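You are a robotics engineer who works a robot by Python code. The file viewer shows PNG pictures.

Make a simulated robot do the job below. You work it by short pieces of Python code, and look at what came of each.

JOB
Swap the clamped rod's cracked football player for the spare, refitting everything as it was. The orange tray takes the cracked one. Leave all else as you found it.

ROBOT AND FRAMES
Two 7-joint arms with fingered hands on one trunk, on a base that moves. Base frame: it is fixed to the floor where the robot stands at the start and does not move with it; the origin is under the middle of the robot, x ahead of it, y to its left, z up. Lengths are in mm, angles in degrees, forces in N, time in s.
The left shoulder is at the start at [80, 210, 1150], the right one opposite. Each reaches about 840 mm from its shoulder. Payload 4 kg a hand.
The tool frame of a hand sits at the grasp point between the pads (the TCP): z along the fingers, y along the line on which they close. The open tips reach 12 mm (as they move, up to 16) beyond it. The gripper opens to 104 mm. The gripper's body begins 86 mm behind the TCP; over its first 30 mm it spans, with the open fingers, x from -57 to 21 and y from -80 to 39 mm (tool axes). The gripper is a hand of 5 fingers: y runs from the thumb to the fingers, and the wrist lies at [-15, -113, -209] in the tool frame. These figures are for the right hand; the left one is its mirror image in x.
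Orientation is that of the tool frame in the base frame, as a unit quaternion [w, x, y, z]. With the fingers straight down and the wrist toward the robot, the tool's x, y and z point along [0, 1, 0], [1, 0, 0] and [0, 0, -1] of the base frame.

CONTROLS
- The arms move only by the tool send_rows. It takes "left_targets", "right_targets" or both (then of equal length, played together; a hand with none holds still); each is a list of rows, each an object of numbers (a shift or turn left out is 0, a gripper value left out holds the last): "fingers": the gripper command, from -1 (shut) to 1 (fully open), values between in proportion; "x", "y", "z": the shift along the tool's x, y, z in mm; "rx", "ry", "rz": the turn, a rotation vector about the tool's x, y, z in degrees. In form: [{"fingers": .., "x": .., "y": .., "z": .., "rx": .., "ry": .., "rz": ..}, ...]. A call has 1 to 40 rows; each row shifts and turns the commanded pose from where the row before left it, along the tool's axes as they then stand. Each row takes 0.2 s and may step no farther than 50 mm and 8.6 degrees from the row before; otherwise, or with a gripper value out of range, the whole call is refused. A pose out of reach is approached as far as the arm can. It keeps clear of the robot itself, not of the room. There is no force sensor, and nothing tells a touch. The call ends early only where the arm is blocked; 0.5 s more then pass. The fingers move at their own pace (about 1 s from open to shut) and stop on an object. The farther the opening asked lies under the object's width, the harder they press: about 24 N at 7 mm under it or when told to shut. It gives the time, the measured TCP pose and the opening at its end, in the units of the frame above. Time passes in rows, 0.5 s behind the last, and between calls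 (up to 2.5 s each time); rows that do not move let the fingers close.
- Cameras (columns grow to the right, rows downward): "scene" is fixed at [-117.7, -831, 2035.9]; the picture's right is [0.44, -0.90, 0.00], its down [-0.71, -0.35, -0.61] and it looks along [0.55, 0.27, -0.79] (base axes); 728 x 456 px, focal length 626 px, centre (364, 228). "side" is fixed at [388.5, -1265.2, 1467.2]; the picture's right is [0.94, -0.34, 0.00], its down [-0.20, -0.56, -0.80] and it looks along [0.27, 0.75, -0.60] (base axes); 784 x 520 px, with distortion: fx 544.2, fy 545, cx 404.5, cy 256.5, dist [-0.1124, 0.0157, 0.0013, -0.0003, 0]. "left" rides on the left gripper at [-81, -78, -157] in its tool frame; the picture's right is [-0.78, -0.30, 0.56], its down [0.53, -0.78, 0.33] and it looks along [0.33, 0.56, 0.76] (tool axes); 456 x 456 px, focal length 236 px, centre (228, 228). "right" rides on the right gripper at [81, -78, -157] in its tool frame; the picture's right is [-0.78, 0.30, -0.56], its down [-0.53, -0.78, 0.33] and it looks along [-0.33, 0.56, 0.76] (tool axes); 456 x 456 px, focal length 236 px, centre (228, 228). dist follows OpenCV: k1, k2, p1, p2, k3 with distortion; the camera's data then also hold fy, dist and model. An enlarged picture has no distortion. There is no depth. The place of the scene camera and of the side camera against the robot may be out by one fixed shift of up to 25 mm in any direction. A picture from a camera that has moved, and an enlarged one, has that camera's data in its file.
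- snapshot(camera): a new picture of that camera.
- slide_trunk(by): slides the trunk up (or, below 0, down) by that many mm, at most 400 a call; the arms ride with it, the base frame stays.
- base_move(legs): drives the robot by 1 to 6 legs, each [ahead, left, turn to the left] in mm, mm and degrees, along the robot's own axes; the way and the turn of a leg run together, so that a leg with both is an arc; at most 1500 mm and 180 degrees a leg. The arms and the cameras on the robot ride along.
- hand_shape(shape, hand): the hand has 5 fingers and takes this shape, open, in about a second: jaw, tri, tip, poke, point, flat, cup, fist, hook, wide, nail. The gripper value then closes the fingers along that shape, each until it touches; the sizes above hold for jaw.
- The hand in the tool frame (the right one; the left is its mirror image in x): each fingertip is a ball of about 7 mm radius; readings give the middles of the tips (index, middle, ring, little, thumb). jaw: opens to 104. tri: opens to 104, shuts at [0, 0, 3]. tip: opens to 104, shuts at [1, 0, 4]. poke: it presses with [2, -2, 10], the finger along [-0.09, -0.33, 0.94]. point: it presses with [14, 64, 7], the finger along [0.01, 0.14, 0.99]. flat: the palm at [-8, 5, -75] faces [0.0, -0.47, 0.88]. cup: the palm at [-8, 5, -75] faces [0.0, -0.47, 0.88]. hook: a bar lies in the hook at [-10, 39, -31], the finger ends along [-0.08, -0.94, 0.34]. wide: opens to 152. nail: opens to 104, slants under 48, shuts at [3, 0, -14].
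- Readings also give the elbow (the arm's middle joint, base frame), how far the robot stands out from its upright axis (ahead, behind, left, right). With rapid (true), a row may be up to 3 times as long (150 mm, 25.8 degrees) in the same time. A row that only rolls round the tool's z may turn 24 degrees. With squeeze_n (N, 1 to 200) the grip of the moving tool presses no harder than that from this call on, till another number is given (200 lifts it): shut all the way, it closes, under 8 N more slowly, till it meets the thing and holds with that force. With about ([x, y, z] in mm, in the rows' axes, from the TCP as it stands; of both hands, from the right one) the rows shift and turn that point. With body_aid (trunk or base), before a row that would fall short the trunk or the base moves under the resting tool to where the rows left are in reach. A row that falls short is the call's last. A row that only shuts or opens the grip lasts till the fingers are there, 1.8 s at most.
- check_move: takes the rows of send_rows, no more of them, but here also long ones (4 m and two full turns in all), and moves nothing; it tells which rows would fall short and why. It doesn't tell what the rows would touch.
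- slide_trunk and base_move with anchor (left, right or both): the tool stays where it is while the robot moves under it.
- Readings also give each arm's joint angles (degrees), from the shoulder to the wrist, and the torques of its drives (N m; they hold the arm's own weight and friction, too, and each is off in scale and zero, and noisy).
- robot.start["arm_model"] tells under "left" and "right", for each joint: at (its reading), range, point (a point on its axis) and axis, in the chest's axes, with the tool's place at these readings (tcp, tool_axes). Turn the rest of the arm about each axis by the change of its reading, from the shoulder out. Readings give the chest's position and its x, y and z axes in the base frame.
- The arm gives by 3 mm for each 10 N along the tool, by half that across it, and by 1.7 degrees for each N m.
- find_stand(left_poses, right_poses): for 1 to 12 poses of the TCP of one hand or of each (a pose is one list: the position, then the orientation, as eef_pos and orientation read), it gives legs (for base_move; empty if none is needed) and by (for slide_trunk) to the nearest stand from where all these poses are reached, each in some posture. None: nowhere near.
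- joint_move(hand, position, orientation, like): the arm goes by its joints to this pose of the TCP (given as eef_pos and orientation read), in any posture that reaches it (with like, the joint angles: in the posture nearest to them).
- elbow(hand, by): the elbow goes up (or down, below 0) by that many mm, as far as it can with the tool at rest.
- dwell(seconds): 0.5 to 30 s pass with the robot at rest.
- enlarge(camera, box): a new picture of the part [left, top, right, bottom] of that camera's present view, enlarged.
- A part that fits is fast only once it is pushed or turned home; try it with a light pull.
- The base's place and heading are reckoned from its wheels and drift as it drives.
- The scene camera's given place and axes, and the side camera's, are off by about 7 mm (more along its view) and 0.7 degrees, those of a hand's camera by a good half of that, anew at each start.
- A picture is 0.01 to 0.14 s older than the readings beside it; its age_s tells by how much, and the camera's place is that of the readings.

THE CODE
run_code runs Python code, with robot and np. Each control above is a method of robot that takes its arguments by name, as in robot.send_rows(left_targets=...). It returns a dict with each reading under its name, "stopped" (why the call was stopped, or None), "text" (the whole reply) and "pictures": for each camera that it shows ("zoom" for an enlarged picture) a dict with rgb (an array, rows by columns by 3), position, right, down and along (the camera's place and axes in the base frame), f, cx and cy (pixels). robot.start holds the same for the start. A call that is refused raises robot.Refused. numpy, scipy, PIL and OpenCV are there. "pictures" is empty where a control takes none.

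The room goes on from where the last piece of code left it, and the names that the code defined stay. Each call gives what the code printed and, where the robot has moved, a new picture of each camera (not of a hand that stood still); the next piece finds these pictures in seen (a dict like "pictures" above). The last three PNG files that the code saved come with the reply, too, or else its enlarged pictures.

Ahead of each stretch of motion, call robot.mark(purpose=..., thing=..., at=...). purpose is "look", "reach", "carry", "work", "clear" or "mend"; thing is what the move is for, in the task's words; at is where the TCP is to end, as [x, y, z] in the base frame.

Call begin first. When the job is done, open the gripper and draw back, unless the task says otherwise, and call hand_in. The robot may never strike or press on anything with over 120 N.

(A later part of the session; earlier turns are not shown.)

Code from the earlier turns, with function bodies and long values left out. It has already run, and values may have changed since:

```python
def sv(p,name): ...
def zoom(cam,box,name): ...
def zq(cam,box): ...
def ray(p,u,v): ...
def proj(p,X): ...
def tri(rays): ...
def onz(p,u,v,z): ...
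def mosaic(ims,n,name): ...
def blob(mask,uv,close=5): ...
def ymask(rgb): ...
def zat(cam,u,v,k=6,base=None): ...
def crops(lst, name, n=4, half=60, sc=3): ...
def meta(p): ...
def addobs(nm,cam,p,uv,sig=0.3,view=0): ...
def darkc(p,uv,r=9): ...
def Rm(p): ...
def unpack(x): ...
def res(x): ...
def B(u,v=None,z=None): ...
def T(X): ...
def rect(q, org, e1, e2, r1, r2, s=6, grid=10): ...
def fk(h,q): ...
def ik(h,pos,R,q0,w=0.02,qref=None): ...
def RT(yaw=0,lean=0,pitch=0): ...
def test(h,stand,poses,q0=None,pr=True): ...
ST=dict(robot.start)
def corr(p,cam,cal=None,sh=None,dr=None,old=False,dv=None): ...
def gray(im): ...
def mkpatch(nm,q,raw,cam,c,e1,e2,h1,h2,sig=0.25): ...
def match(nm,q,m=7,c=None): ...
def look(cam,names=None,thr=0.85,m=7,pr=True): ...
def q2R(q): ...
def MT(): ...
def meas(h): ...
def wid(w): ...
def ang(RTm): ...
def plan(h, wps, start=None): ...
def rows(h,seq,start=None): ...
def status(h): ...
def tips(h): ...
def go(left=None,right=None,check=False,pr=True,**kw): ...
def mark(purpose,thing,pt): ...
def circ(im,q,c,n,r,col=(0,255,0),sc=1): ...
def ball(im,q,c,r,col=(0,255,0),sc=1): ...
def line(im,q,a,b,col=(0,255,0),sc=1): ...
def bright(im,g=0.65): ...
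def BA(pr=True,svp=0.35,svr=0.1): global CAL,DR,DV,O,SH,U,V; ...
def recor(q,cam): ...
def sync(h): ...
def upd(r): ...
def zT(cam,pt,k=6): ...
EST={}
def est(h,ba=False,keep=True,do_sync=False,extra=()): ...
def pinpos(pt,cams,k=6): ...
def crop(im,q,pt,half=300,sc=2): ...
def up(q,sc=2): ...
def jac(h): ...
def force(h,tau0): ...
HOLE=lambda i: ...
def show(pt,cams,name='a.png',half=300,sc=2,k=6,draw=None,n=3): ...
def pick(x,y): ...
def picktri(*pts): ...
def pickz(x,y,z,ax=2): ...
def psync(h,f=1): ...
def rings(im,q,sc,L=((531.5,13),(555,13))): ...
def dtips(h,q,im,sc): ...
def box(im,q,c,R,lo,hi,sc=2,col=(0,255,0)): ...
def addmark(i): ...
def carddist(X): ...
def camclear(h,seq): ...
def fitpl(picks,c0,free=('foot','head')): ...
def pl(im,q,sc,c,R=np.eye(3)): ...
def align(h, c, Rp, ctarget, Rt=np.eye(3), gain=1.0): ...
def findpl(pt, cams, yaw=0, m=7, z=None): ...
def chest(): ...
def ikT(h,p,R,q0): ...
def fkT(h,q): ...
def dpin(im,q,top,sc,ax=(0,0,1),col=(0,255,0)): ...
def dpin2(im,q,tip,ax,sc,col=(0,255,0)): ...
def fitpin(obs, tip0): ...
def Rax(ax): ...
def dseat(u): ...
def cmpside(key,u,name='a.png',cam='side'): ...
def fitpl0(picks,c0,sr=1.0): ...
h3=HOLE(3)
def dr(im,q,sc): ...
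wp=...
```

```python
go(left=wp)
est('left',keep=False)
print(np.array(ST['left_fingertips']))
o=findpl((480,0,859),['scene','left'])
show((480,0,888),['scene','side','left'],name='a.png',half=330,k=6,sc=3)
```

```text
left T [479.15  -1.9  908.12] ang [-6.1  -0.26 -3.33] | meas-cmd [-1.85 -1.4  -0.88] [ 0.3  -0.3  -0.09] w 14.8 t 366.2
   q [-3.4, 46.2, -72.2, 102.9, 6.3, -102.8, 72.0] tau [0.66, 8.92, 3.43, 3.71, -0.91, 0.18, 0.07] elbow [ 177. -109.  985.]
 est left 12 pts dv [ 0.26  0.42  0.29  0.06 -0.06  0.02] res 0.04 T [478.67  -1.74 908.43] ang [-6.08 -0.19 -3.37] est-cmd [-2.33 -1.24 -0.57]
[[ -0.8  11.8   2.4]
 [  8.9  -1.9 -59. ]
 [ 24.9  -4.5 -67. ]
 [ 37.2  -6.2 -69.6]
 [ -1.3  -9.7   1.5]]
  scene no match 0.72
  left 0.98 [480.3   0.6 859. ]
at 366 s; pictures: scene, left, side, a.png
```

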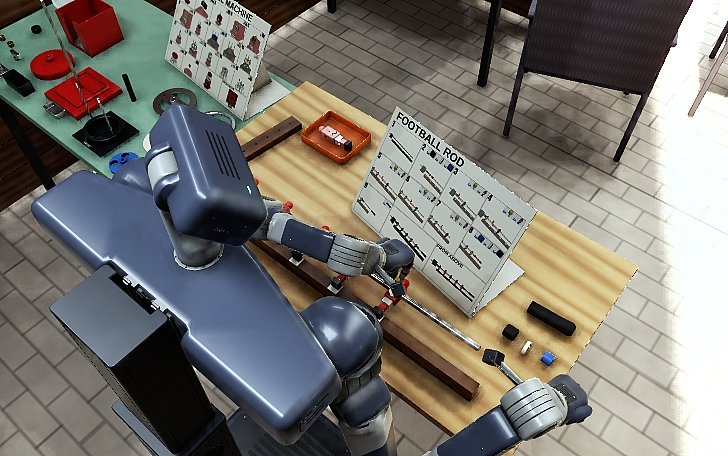

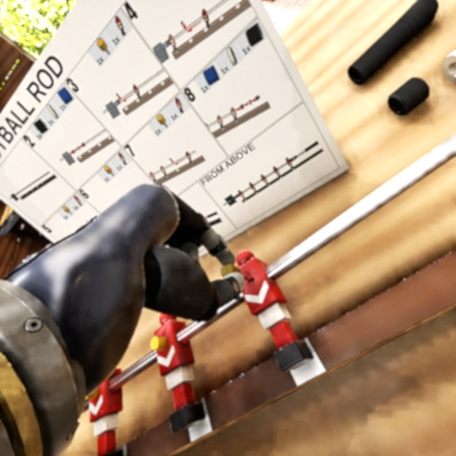

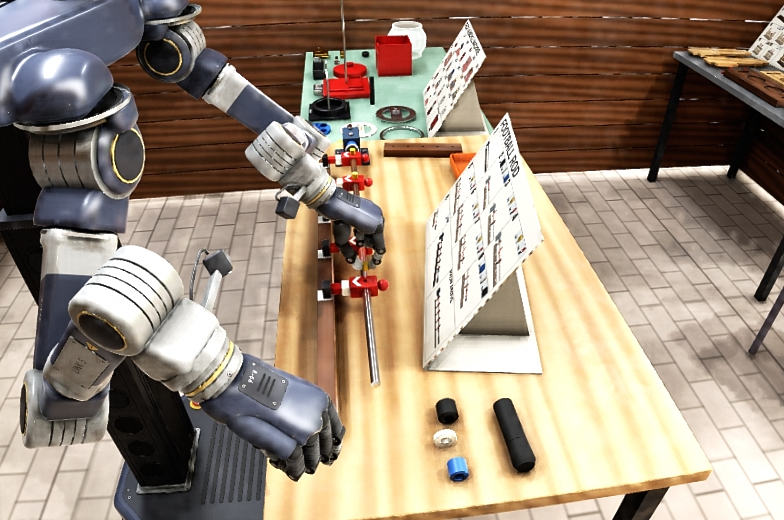

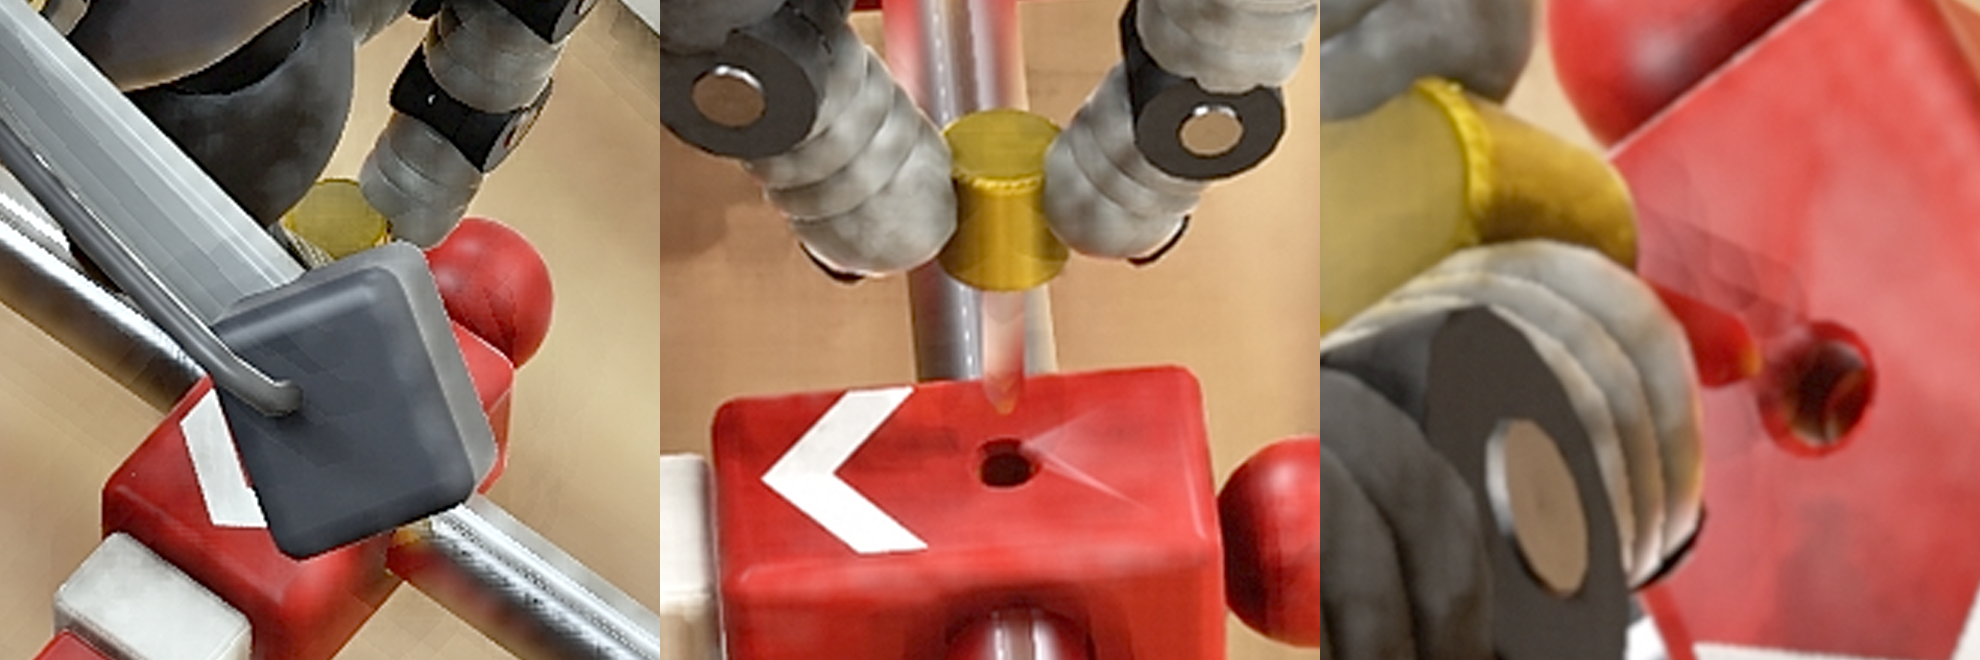

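```python
hole=picktri((1009,460),(1816,388))
obs=[(0,pick(1005,408)),(0,pick(1749,360)),(31,pick(1004,148)),(31,pick(336,218))]
show((480,0,900),['scene','side','left'],name='b.png',half=330,k=6,sc=3)
tip,ax=fitpin(obs,(480,0,878))
show((480,0,894),['scene','side','left'],name='a.png',half=330,k=6,sc=3,draw=lambda im,q,sc:dpin2(im,q,tip,ax,sc))
```

```text
tri [480.27   0.9  871.77] [0.24 0.24]
tip [479.92   0.97 877.89] lean of head toward u,v (deg) [-2.94  2.12] res [0.25 0.16 0.18 0.13]
at 366 s; pictures: b.png, a.png
```

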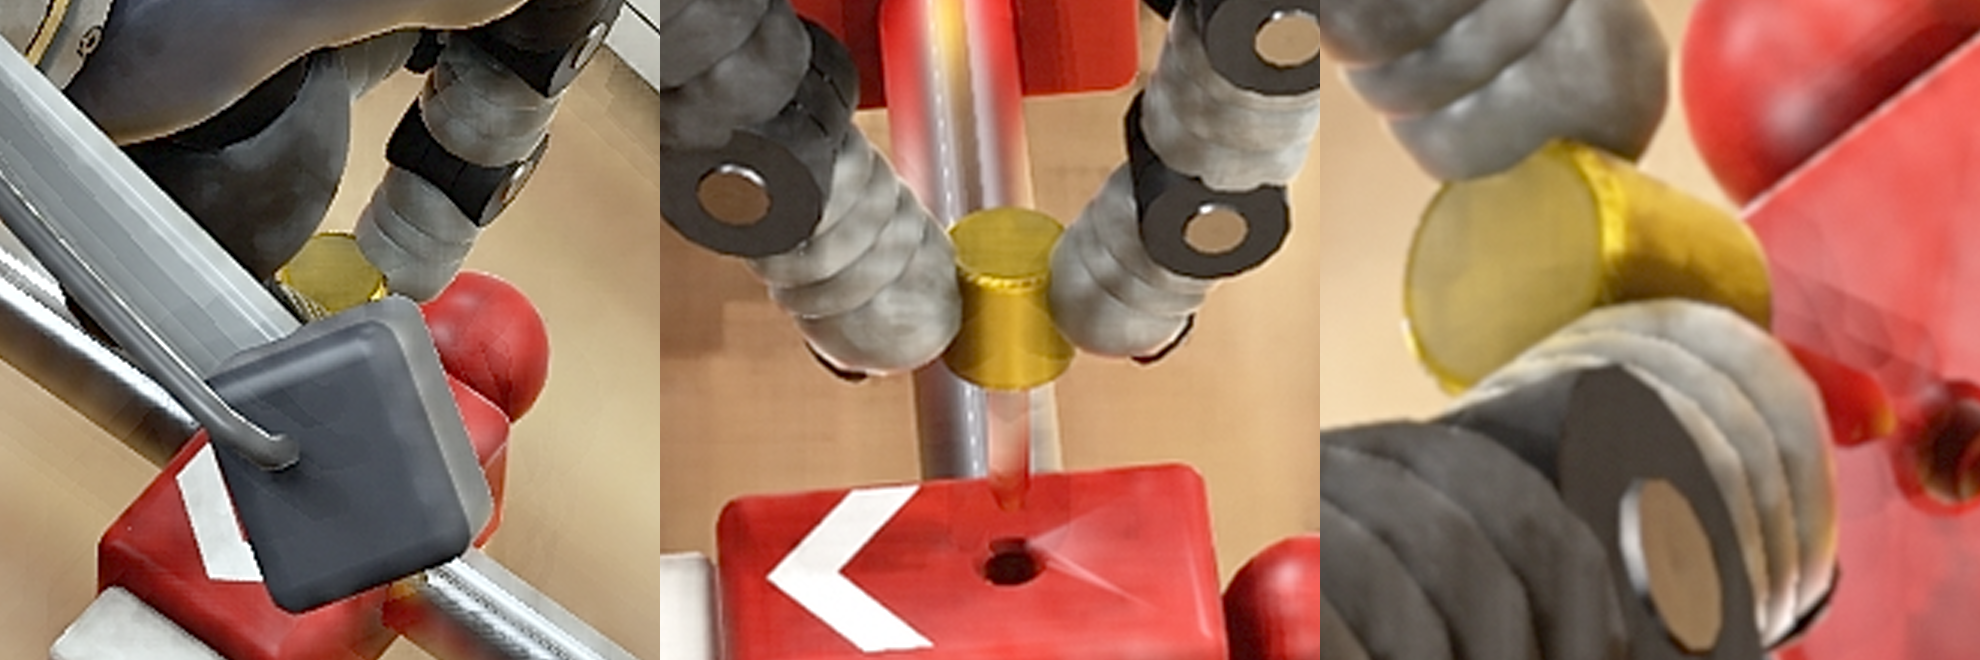

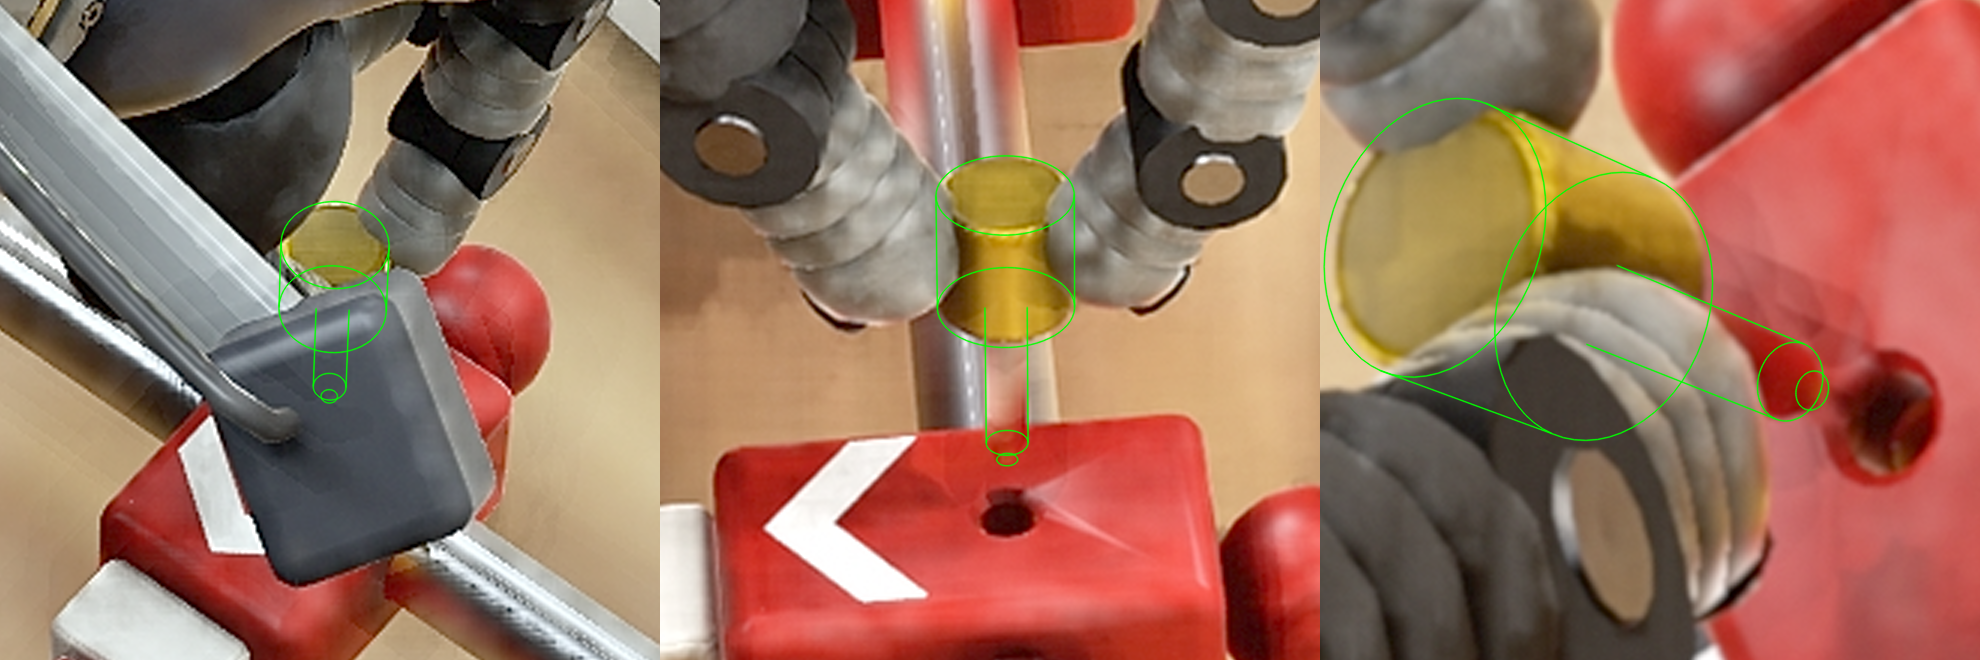

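```python
pc,Rc=align('left',tip,Rax(ax),(480.2,0.6,874.0),gain=0.9)
print(pc,ang(Rc))
go(left=[dict(p=pc,R=Rc,n=2)])
est('left',keep=False); tau0=list(ST['left_joint torques'])
show((480,0,884),['scene','side','left'],name='a.png',half=330,k=6,sc=3)
```

```text
[482.67  -1.87 905.  ] [-5.96  2.83 -4.62]
left T [481.18  -2.26 905.62] ang [-5.92  2.52 -4.76] | meas-cmd [-1.49 -0.39  0.62] [ 0.11 -0.32  0.04] w 14.6 t 367.1
   q [-5.6, 46.9, -73.4, 101.5, 4.4, -104.5, 72.5] tau [0.32, 9.73, 3.28, 3.19, -0.98, 0.1, 0.04] elbow [ 184. -105.  989.]
 est left 12 pts dv [ 1.09  0.86 -0.39  0.03  0.02  0.1 ] res 0.07 T [480.11  -1.44 905.25] ang [-5.82  2.54 -4.73] est-cmd [-2.56  0.43  0.25]
at 367 s; pictures: scene, left, side, a.png
```

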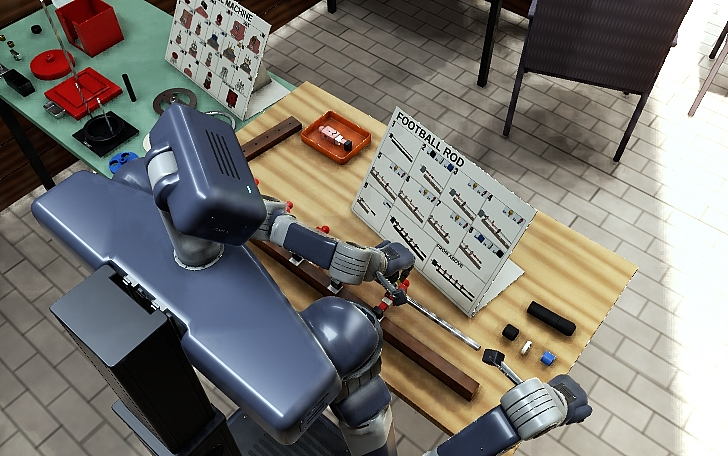

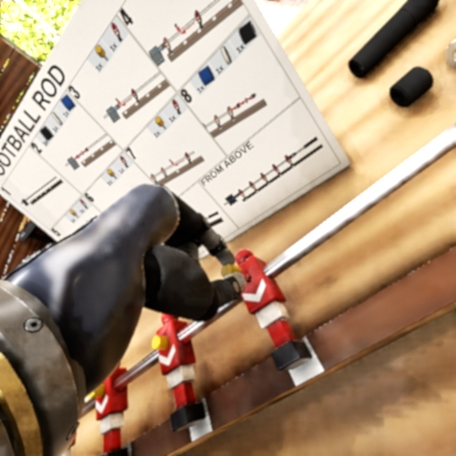

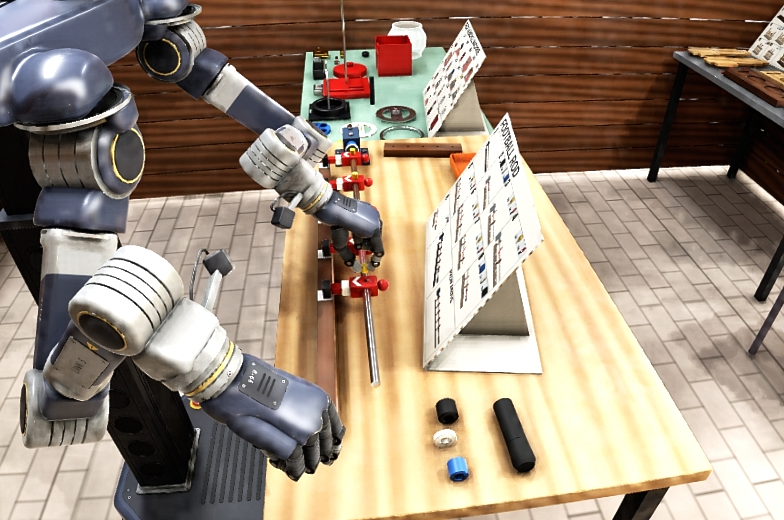

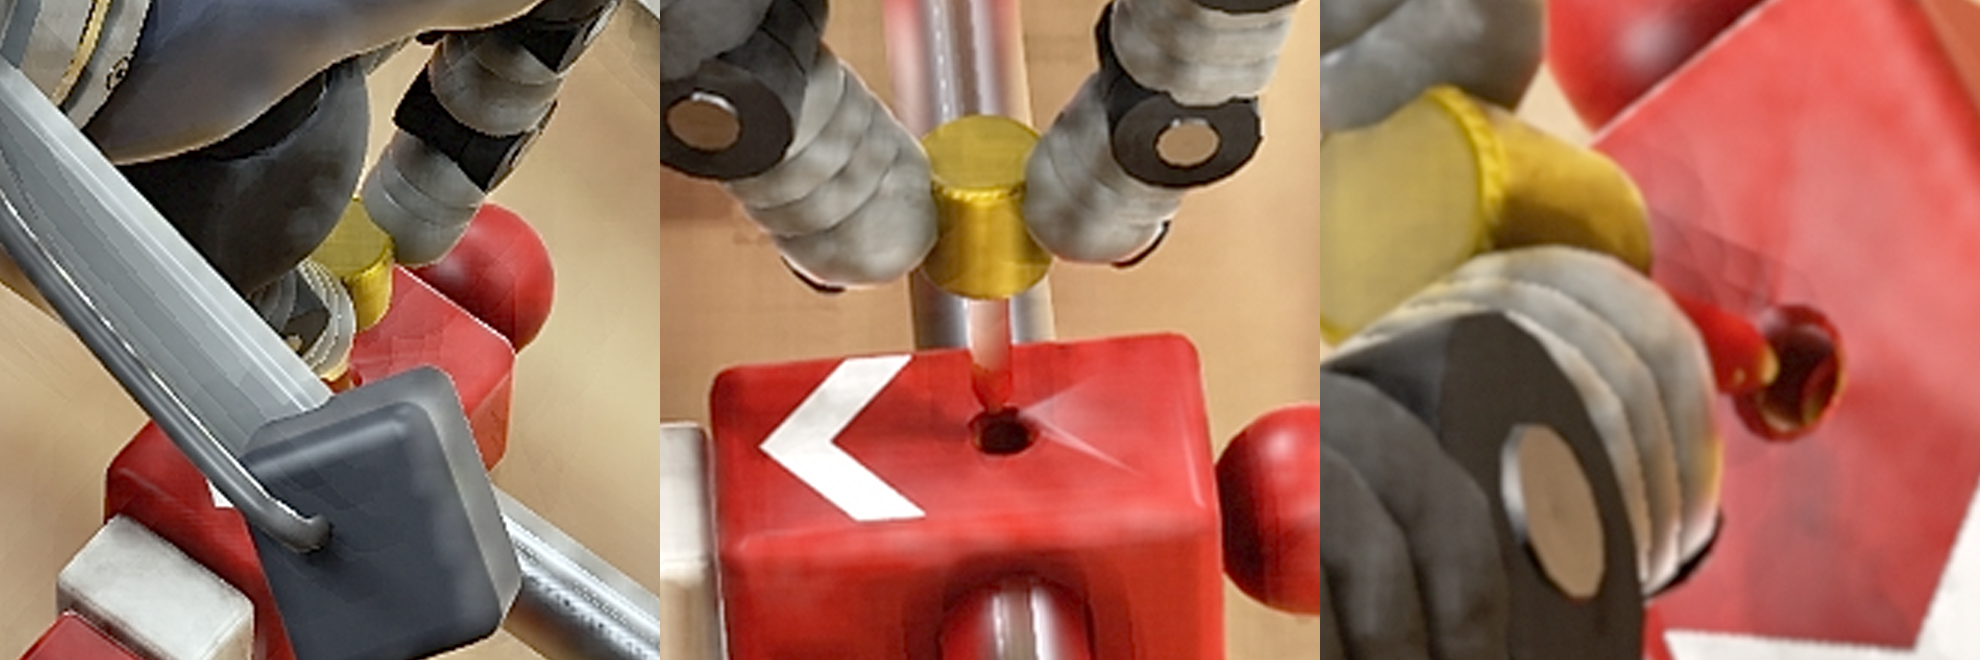

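```python
t2=picktri((995,407),(1767,366))
mark('work','pin for the fifth player',(480,0,884))
go(left=[dict(d=(np.clip(480.2-t2[0],-.5,.5),np.clip(0.5-t2[1],-.5,.5),-13),n=5)])
F=MT().T@force('left',tau0); print('F',F)
est('left',keep=False)
cmpside('p5',480)
```

```text
tri [480.81  -0.1  875.01] [0.17 0.17]
left T [481.48  -0.44 890.72] ang [-6.08  2.46 -4.85] | meas-cmd [-0.69  0.93 -1.28] [ 0.19 -0.39 -0.13] w 14.6 t 368.4
   q [-4.3, 46.1, -75.6, 100.7, 3.9, -102.5, 73.6] tau [0.71, 7.88, 2.94, 2.82, -0.68, 0.13, 0.05] elbow [ 179. -106.  987.]
F [-0.53  0.46 -3.57]
 est left 12 pts dv [-0.14  0.59  0.43 -0.01 -0.06  0.02] res 0.10 T [480.94  -0.69 891.13] ang [-6.06  2.47 -4.91] est-cmd [-1.23  0.68 -0.87]
at 368 s; pictures: scene, left, side, a.png
```

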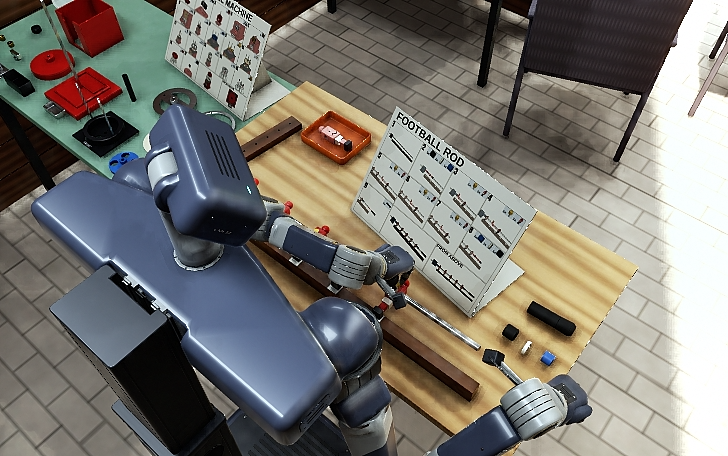

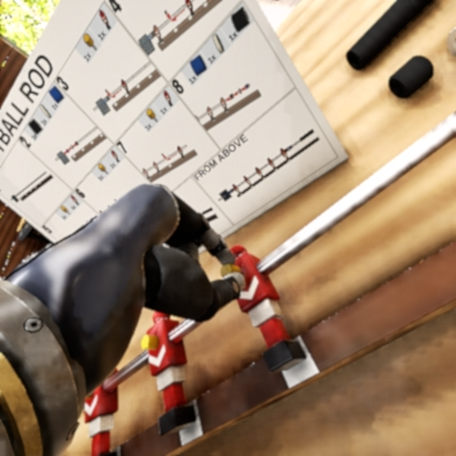

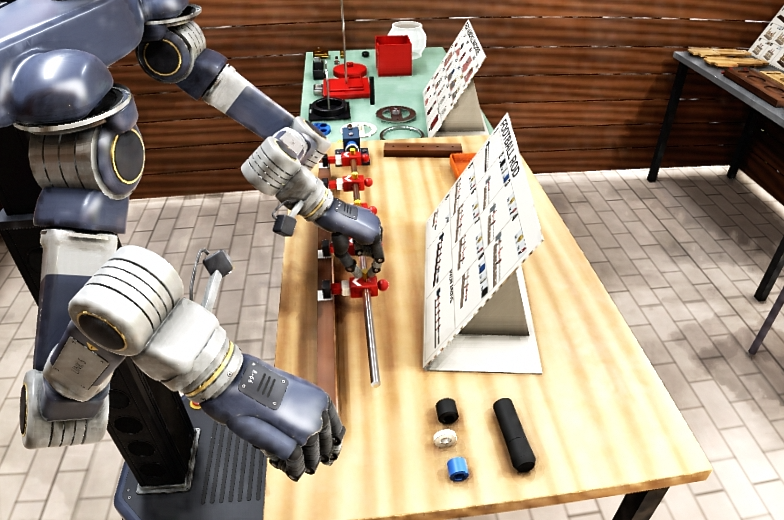

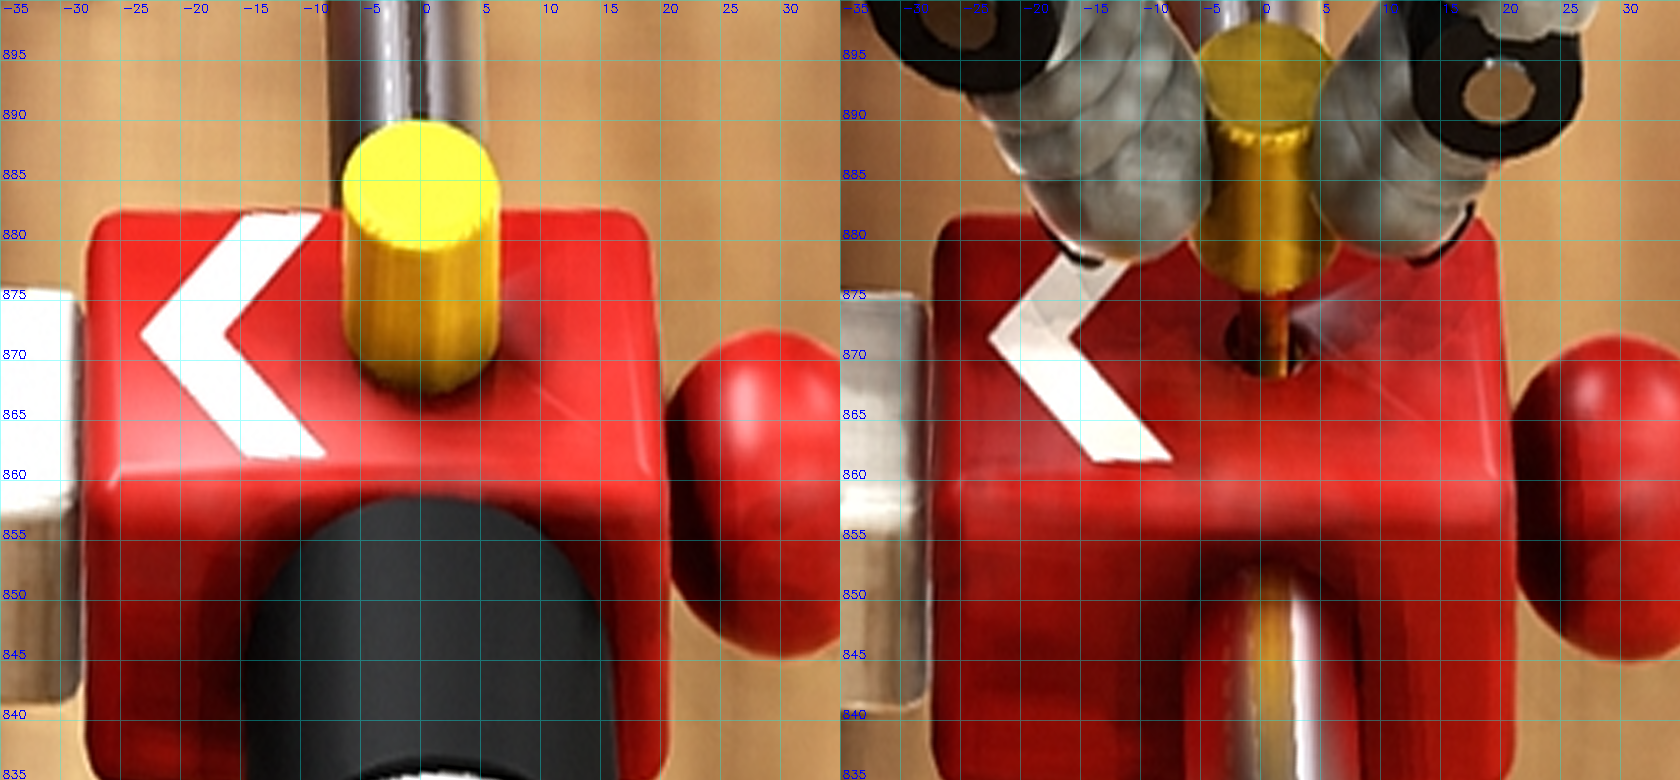

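```python
go(left=[dict(d=(-0.2,-0.2,-6.5),n=3)]); F=MT().T@force('left',tau0); print('F',F)
pe,_=est('left',keep=False)
cmpside('p5',480,'b.png')
if pe[2]<888.5:
    mark('work','pin for the fifth player',(480,0,895))
    go(left=[dict(d=(0,0,3),w=11,n=1),dict(w=20,n=1),dict(d=(-0.8,2.5,15.5),n=2),dict(w=0,n=1)])
    tau2=list(ST['left_joint torques']); est('left',keep=False); print(np.array(ST['left_fingertips']))
show((480,0,888),['scene','side','left'],name='a.png',half=330,k=6,sc=3)
```

```text
left T [481.01  -2.4  887.82] ang [-6.08  2.39 -4.94] | meas-cmd [-0.96 -0.83  2.32] [ 0.28 -0.47 -0.13] w 14.8 t 369.3
   q [-4.1, 45.6, -76.1, 100.3, 3.3, -101.7, 73.8] tau [0.73, 6.94, 1.69, 1.59, -0.13, -0.03, -0.02] elbow [ 179. -109.  985.]
F [-0.7   0.29 -8.06]
 est left 11 pts dv [-0.54  0.3   0.65  0.   -0.06  0.02] res 0.06 T [480.84  -2.98 888.45] ang [-6.05  2.41 -5.  ] est-cmd [-1.13 -1.41  2.96]
left T [481.12  -0.22 903.02] ang [-6.07  2.62 -4.82] | meas-cmd [-0.04 -1.15 -0.98] [ 0.18 -0.23 -0.12] w 0.0 t 372.2
   q [-4.9, 47.1, -73.9, 101.3, 4.7, -103.9, 72.6] tau [0.57, 9.5, 3.51, 3.34, -0.9, 0.17, 0.0] elbow [ 181. -106.  992.]
 est left 13 pts dv [ 0.17  1.02 -0.35  0.05  0.02  0.1 ] res 0.31 T [480.1   -0.34 902.69] ang [-5.98  2.66 -4.79] est-cmd [-1.07 -1.26 -1.3 ]
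[[ -1.8   6.1   5.1]
 [  9.5  -4.  -47.9]
 [ 24.4  -7.1 -56.4]
 [ 36.2  -8.3 -62.3]
 [  0.1  -4.6   2.5]]
at 372 s; pictures: scene, left, side, b.png, a.png
```

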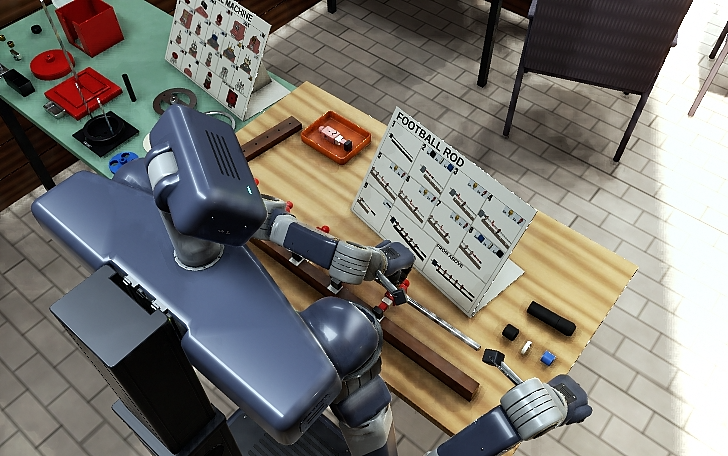

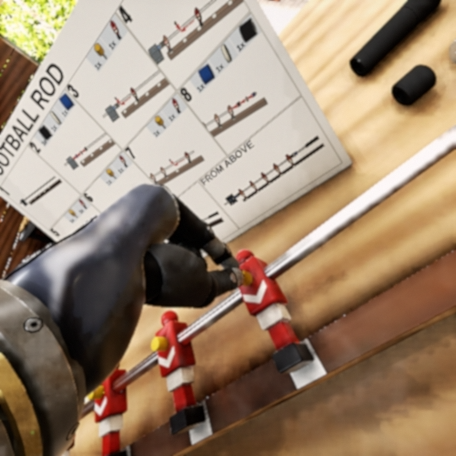

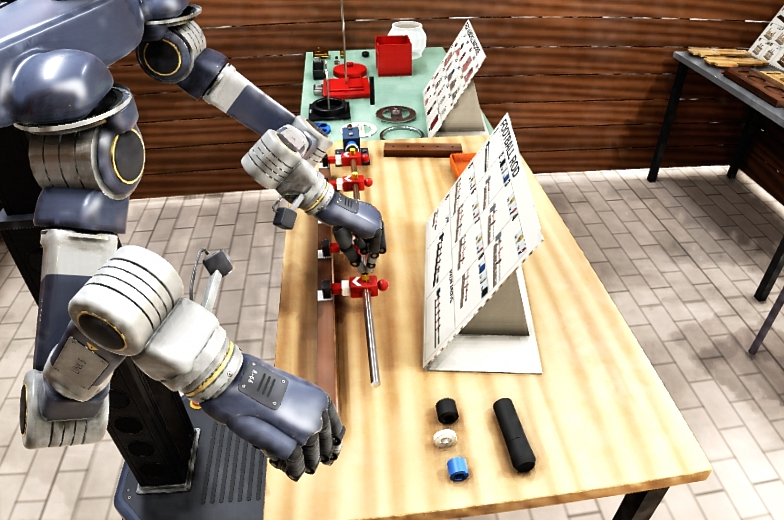

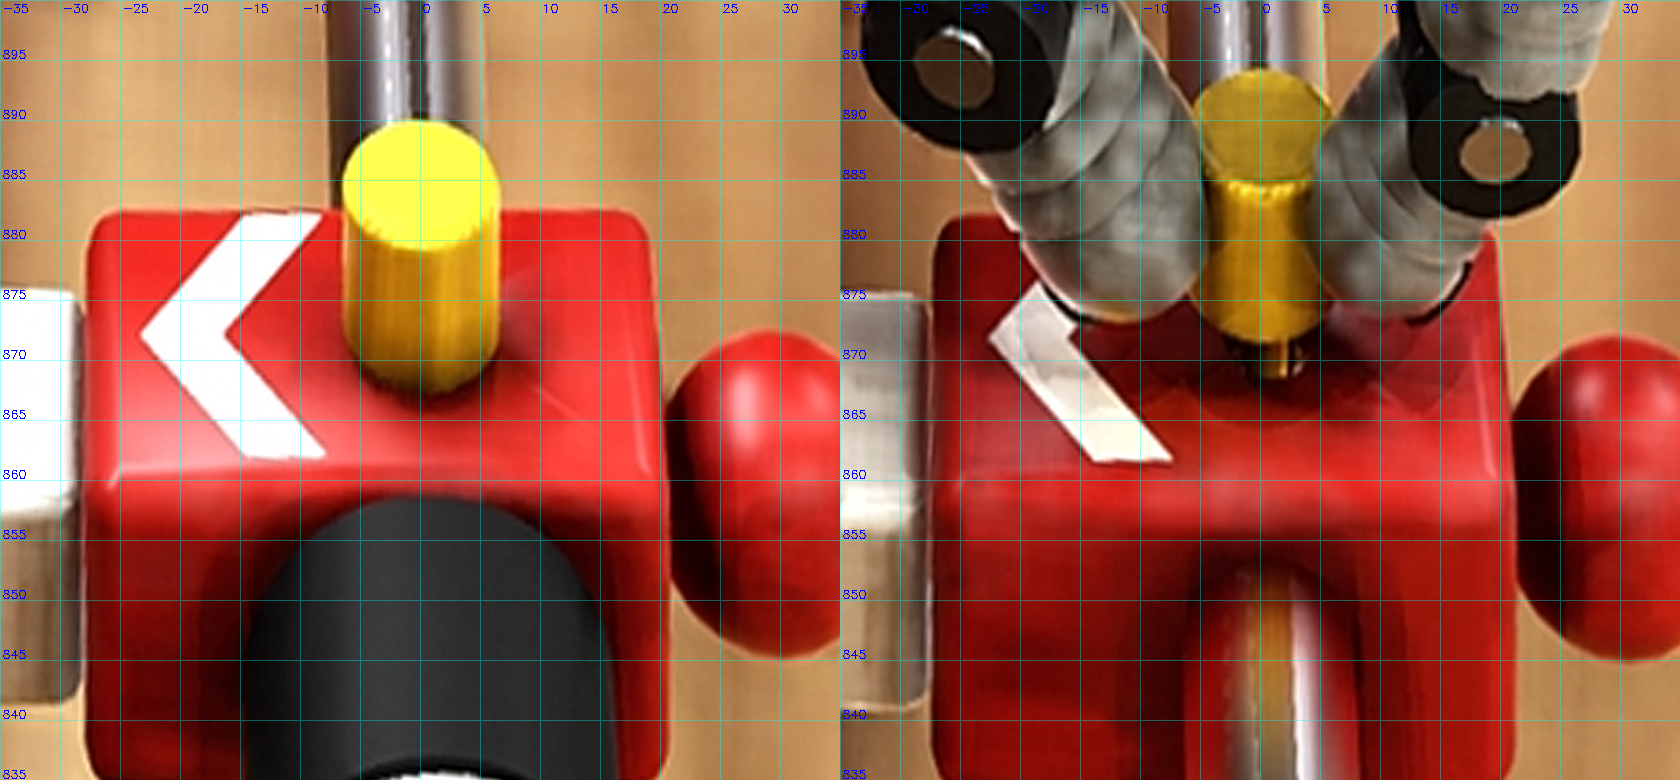

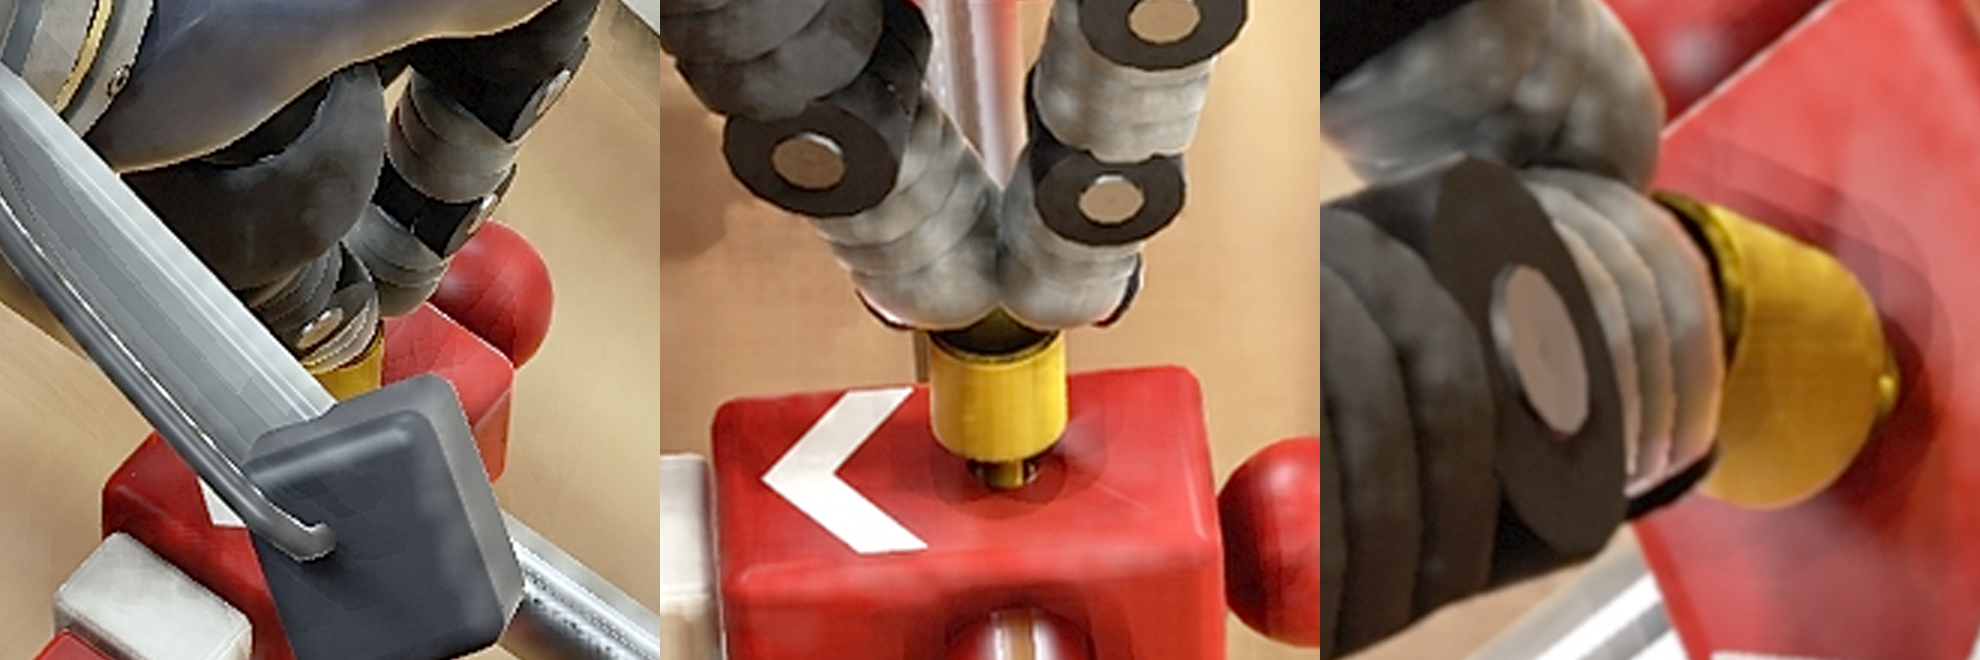

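```python
go(left=[dict(d=(0,0.2,-14),n=6)])
print('F',MT().T@force('left',tau2))
est('left',keep=False); print(np.array(ST['left_fingertips']))
cmpside('p5',480)
```

```text
left T [480.41  -2.02 896.22] ang [-6.18  2.17 -5.06] | meas-cmd [-0.76 -3.15  6.22] [ 0.37 -0.7  -0.24] w 0.0 t 373.7
   q [-4.2, 46.0, -74.6, 100.9, 3.7, -102.4, 72.7] tau [1.46, 4.85, 0.91, -0.78, 0.35, -0.52, -0.14] elbow [ 180. -105.  986.]
F [ -2.65  -1.15 -15.51]
 est left 12 pts dv [-0.19 -0.39 -0.36 -0.12  0.04  0.04] res 0.04 T [480.9   -2.15 895.8 ] ang [-6.13  2.05 -5.07] est-cmd [-0.27 -3.28  5.81]
[[ -0.8   6.2   4.5]
 [  8.1  -2.1 -58.8]
 [ 24.6  -5.3 -64.8]
 [ 36.6  -5.2 -70.6]
 [  1.1  -3.2   1.3]]
at 374 s; pictures: scene, left, side, a.png
```

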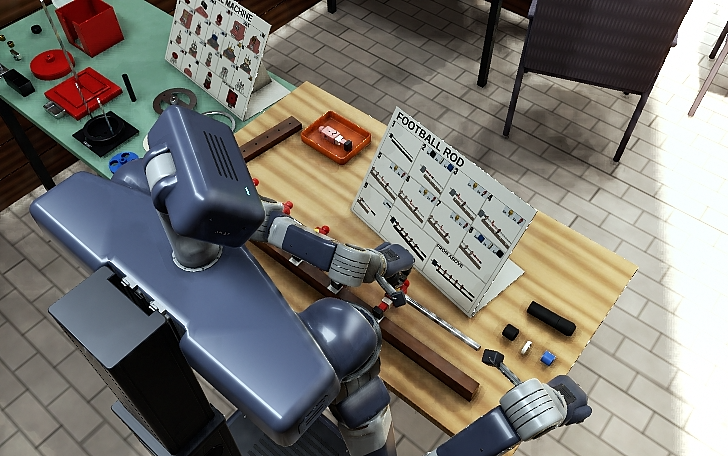

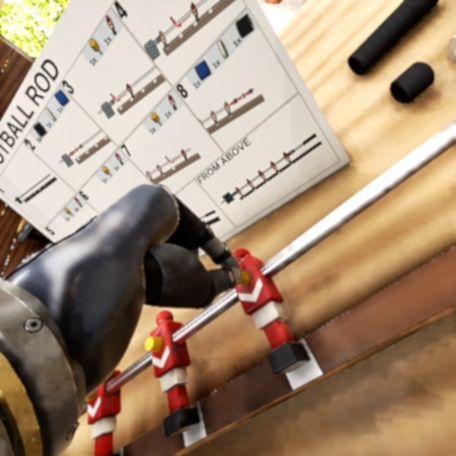

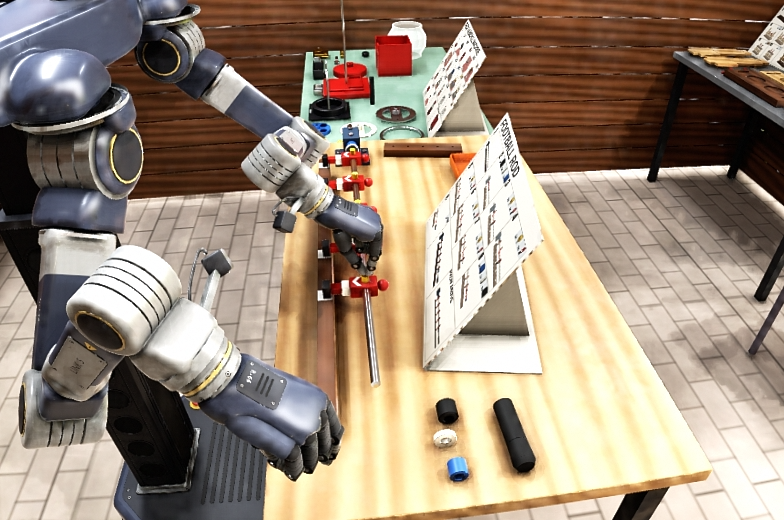

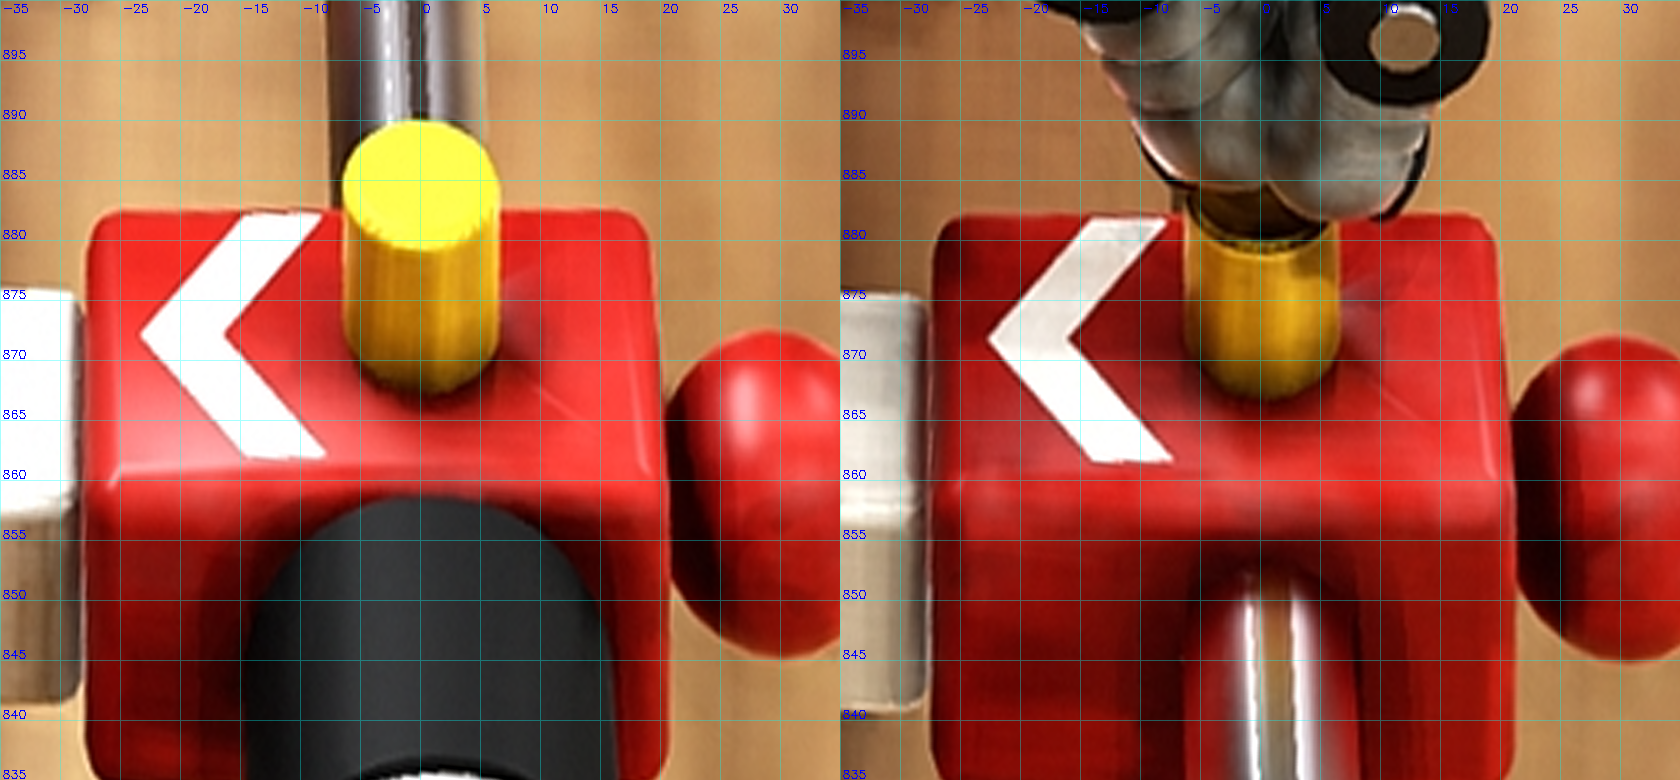

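```python
go(left=[dict(d=(0,-0.5,9.5),w=6,n=1),dict(d=(0,-0.8,0),w=20,n=1),dict(d=(0,0,-14.5),n=2),dict(w=0,n=1),dict(n=2)],squeeze_n=7)
tau3=list(ST['left_joint torques'])
go(left=[dict(d=(0,0,2.0),n=2)])
print('F',MT().T@force('left',tau3)); est('left',keep=False)
cmpside('p5',480)
show((768,130,815),['scene','side'],name='b.png',half=480,k=4,sc=2.5,n=2)
```

```text
left T [480.9   -0.58 884.72] ang [-5.92  2.43 -4.69] | meas-cmd [-0.27 -0.41 -0.28] [ 0.03 -0.41  0.04] w 8.1 t 376.7
   q [-3.6, 45.2, -76.4, 100.1, 3.1, -101.2, 73.7] tau [0.12, 7.58, 2.44, 3.53, -0.33, -0.05, -0.02] elbow [ 173. -112.  983.]
left T [480.58  -0.55 885.12] ang [-5.92  2.43 -4.69] | meas-cmd [-0.58 -0.38 -1.88] [ 0.03 -0.41  0.04] w 6.9 t 377.6
   q [-3.5, 45.2, -76.4, 100.2, 3.1, -101.3, 73.6] tau [-0.6, 8.97, 3.39, 3.43, -0.45, -0.1, -0.1] elbow [ 175. -109.  984.]
F [ 0.72 -0.64  2.88]
 est left 11 pts dv [-0.47  0.78  0.35 -0.   -0.06  0.03] res 0.06 T [479.93  -1.18 885.45] ang [-5.89  2.44 -4.75] est-cmd [-1.24 -1.01 -1.55]
at 378 s; pictures: scene, left, side, a.png, b.png
```

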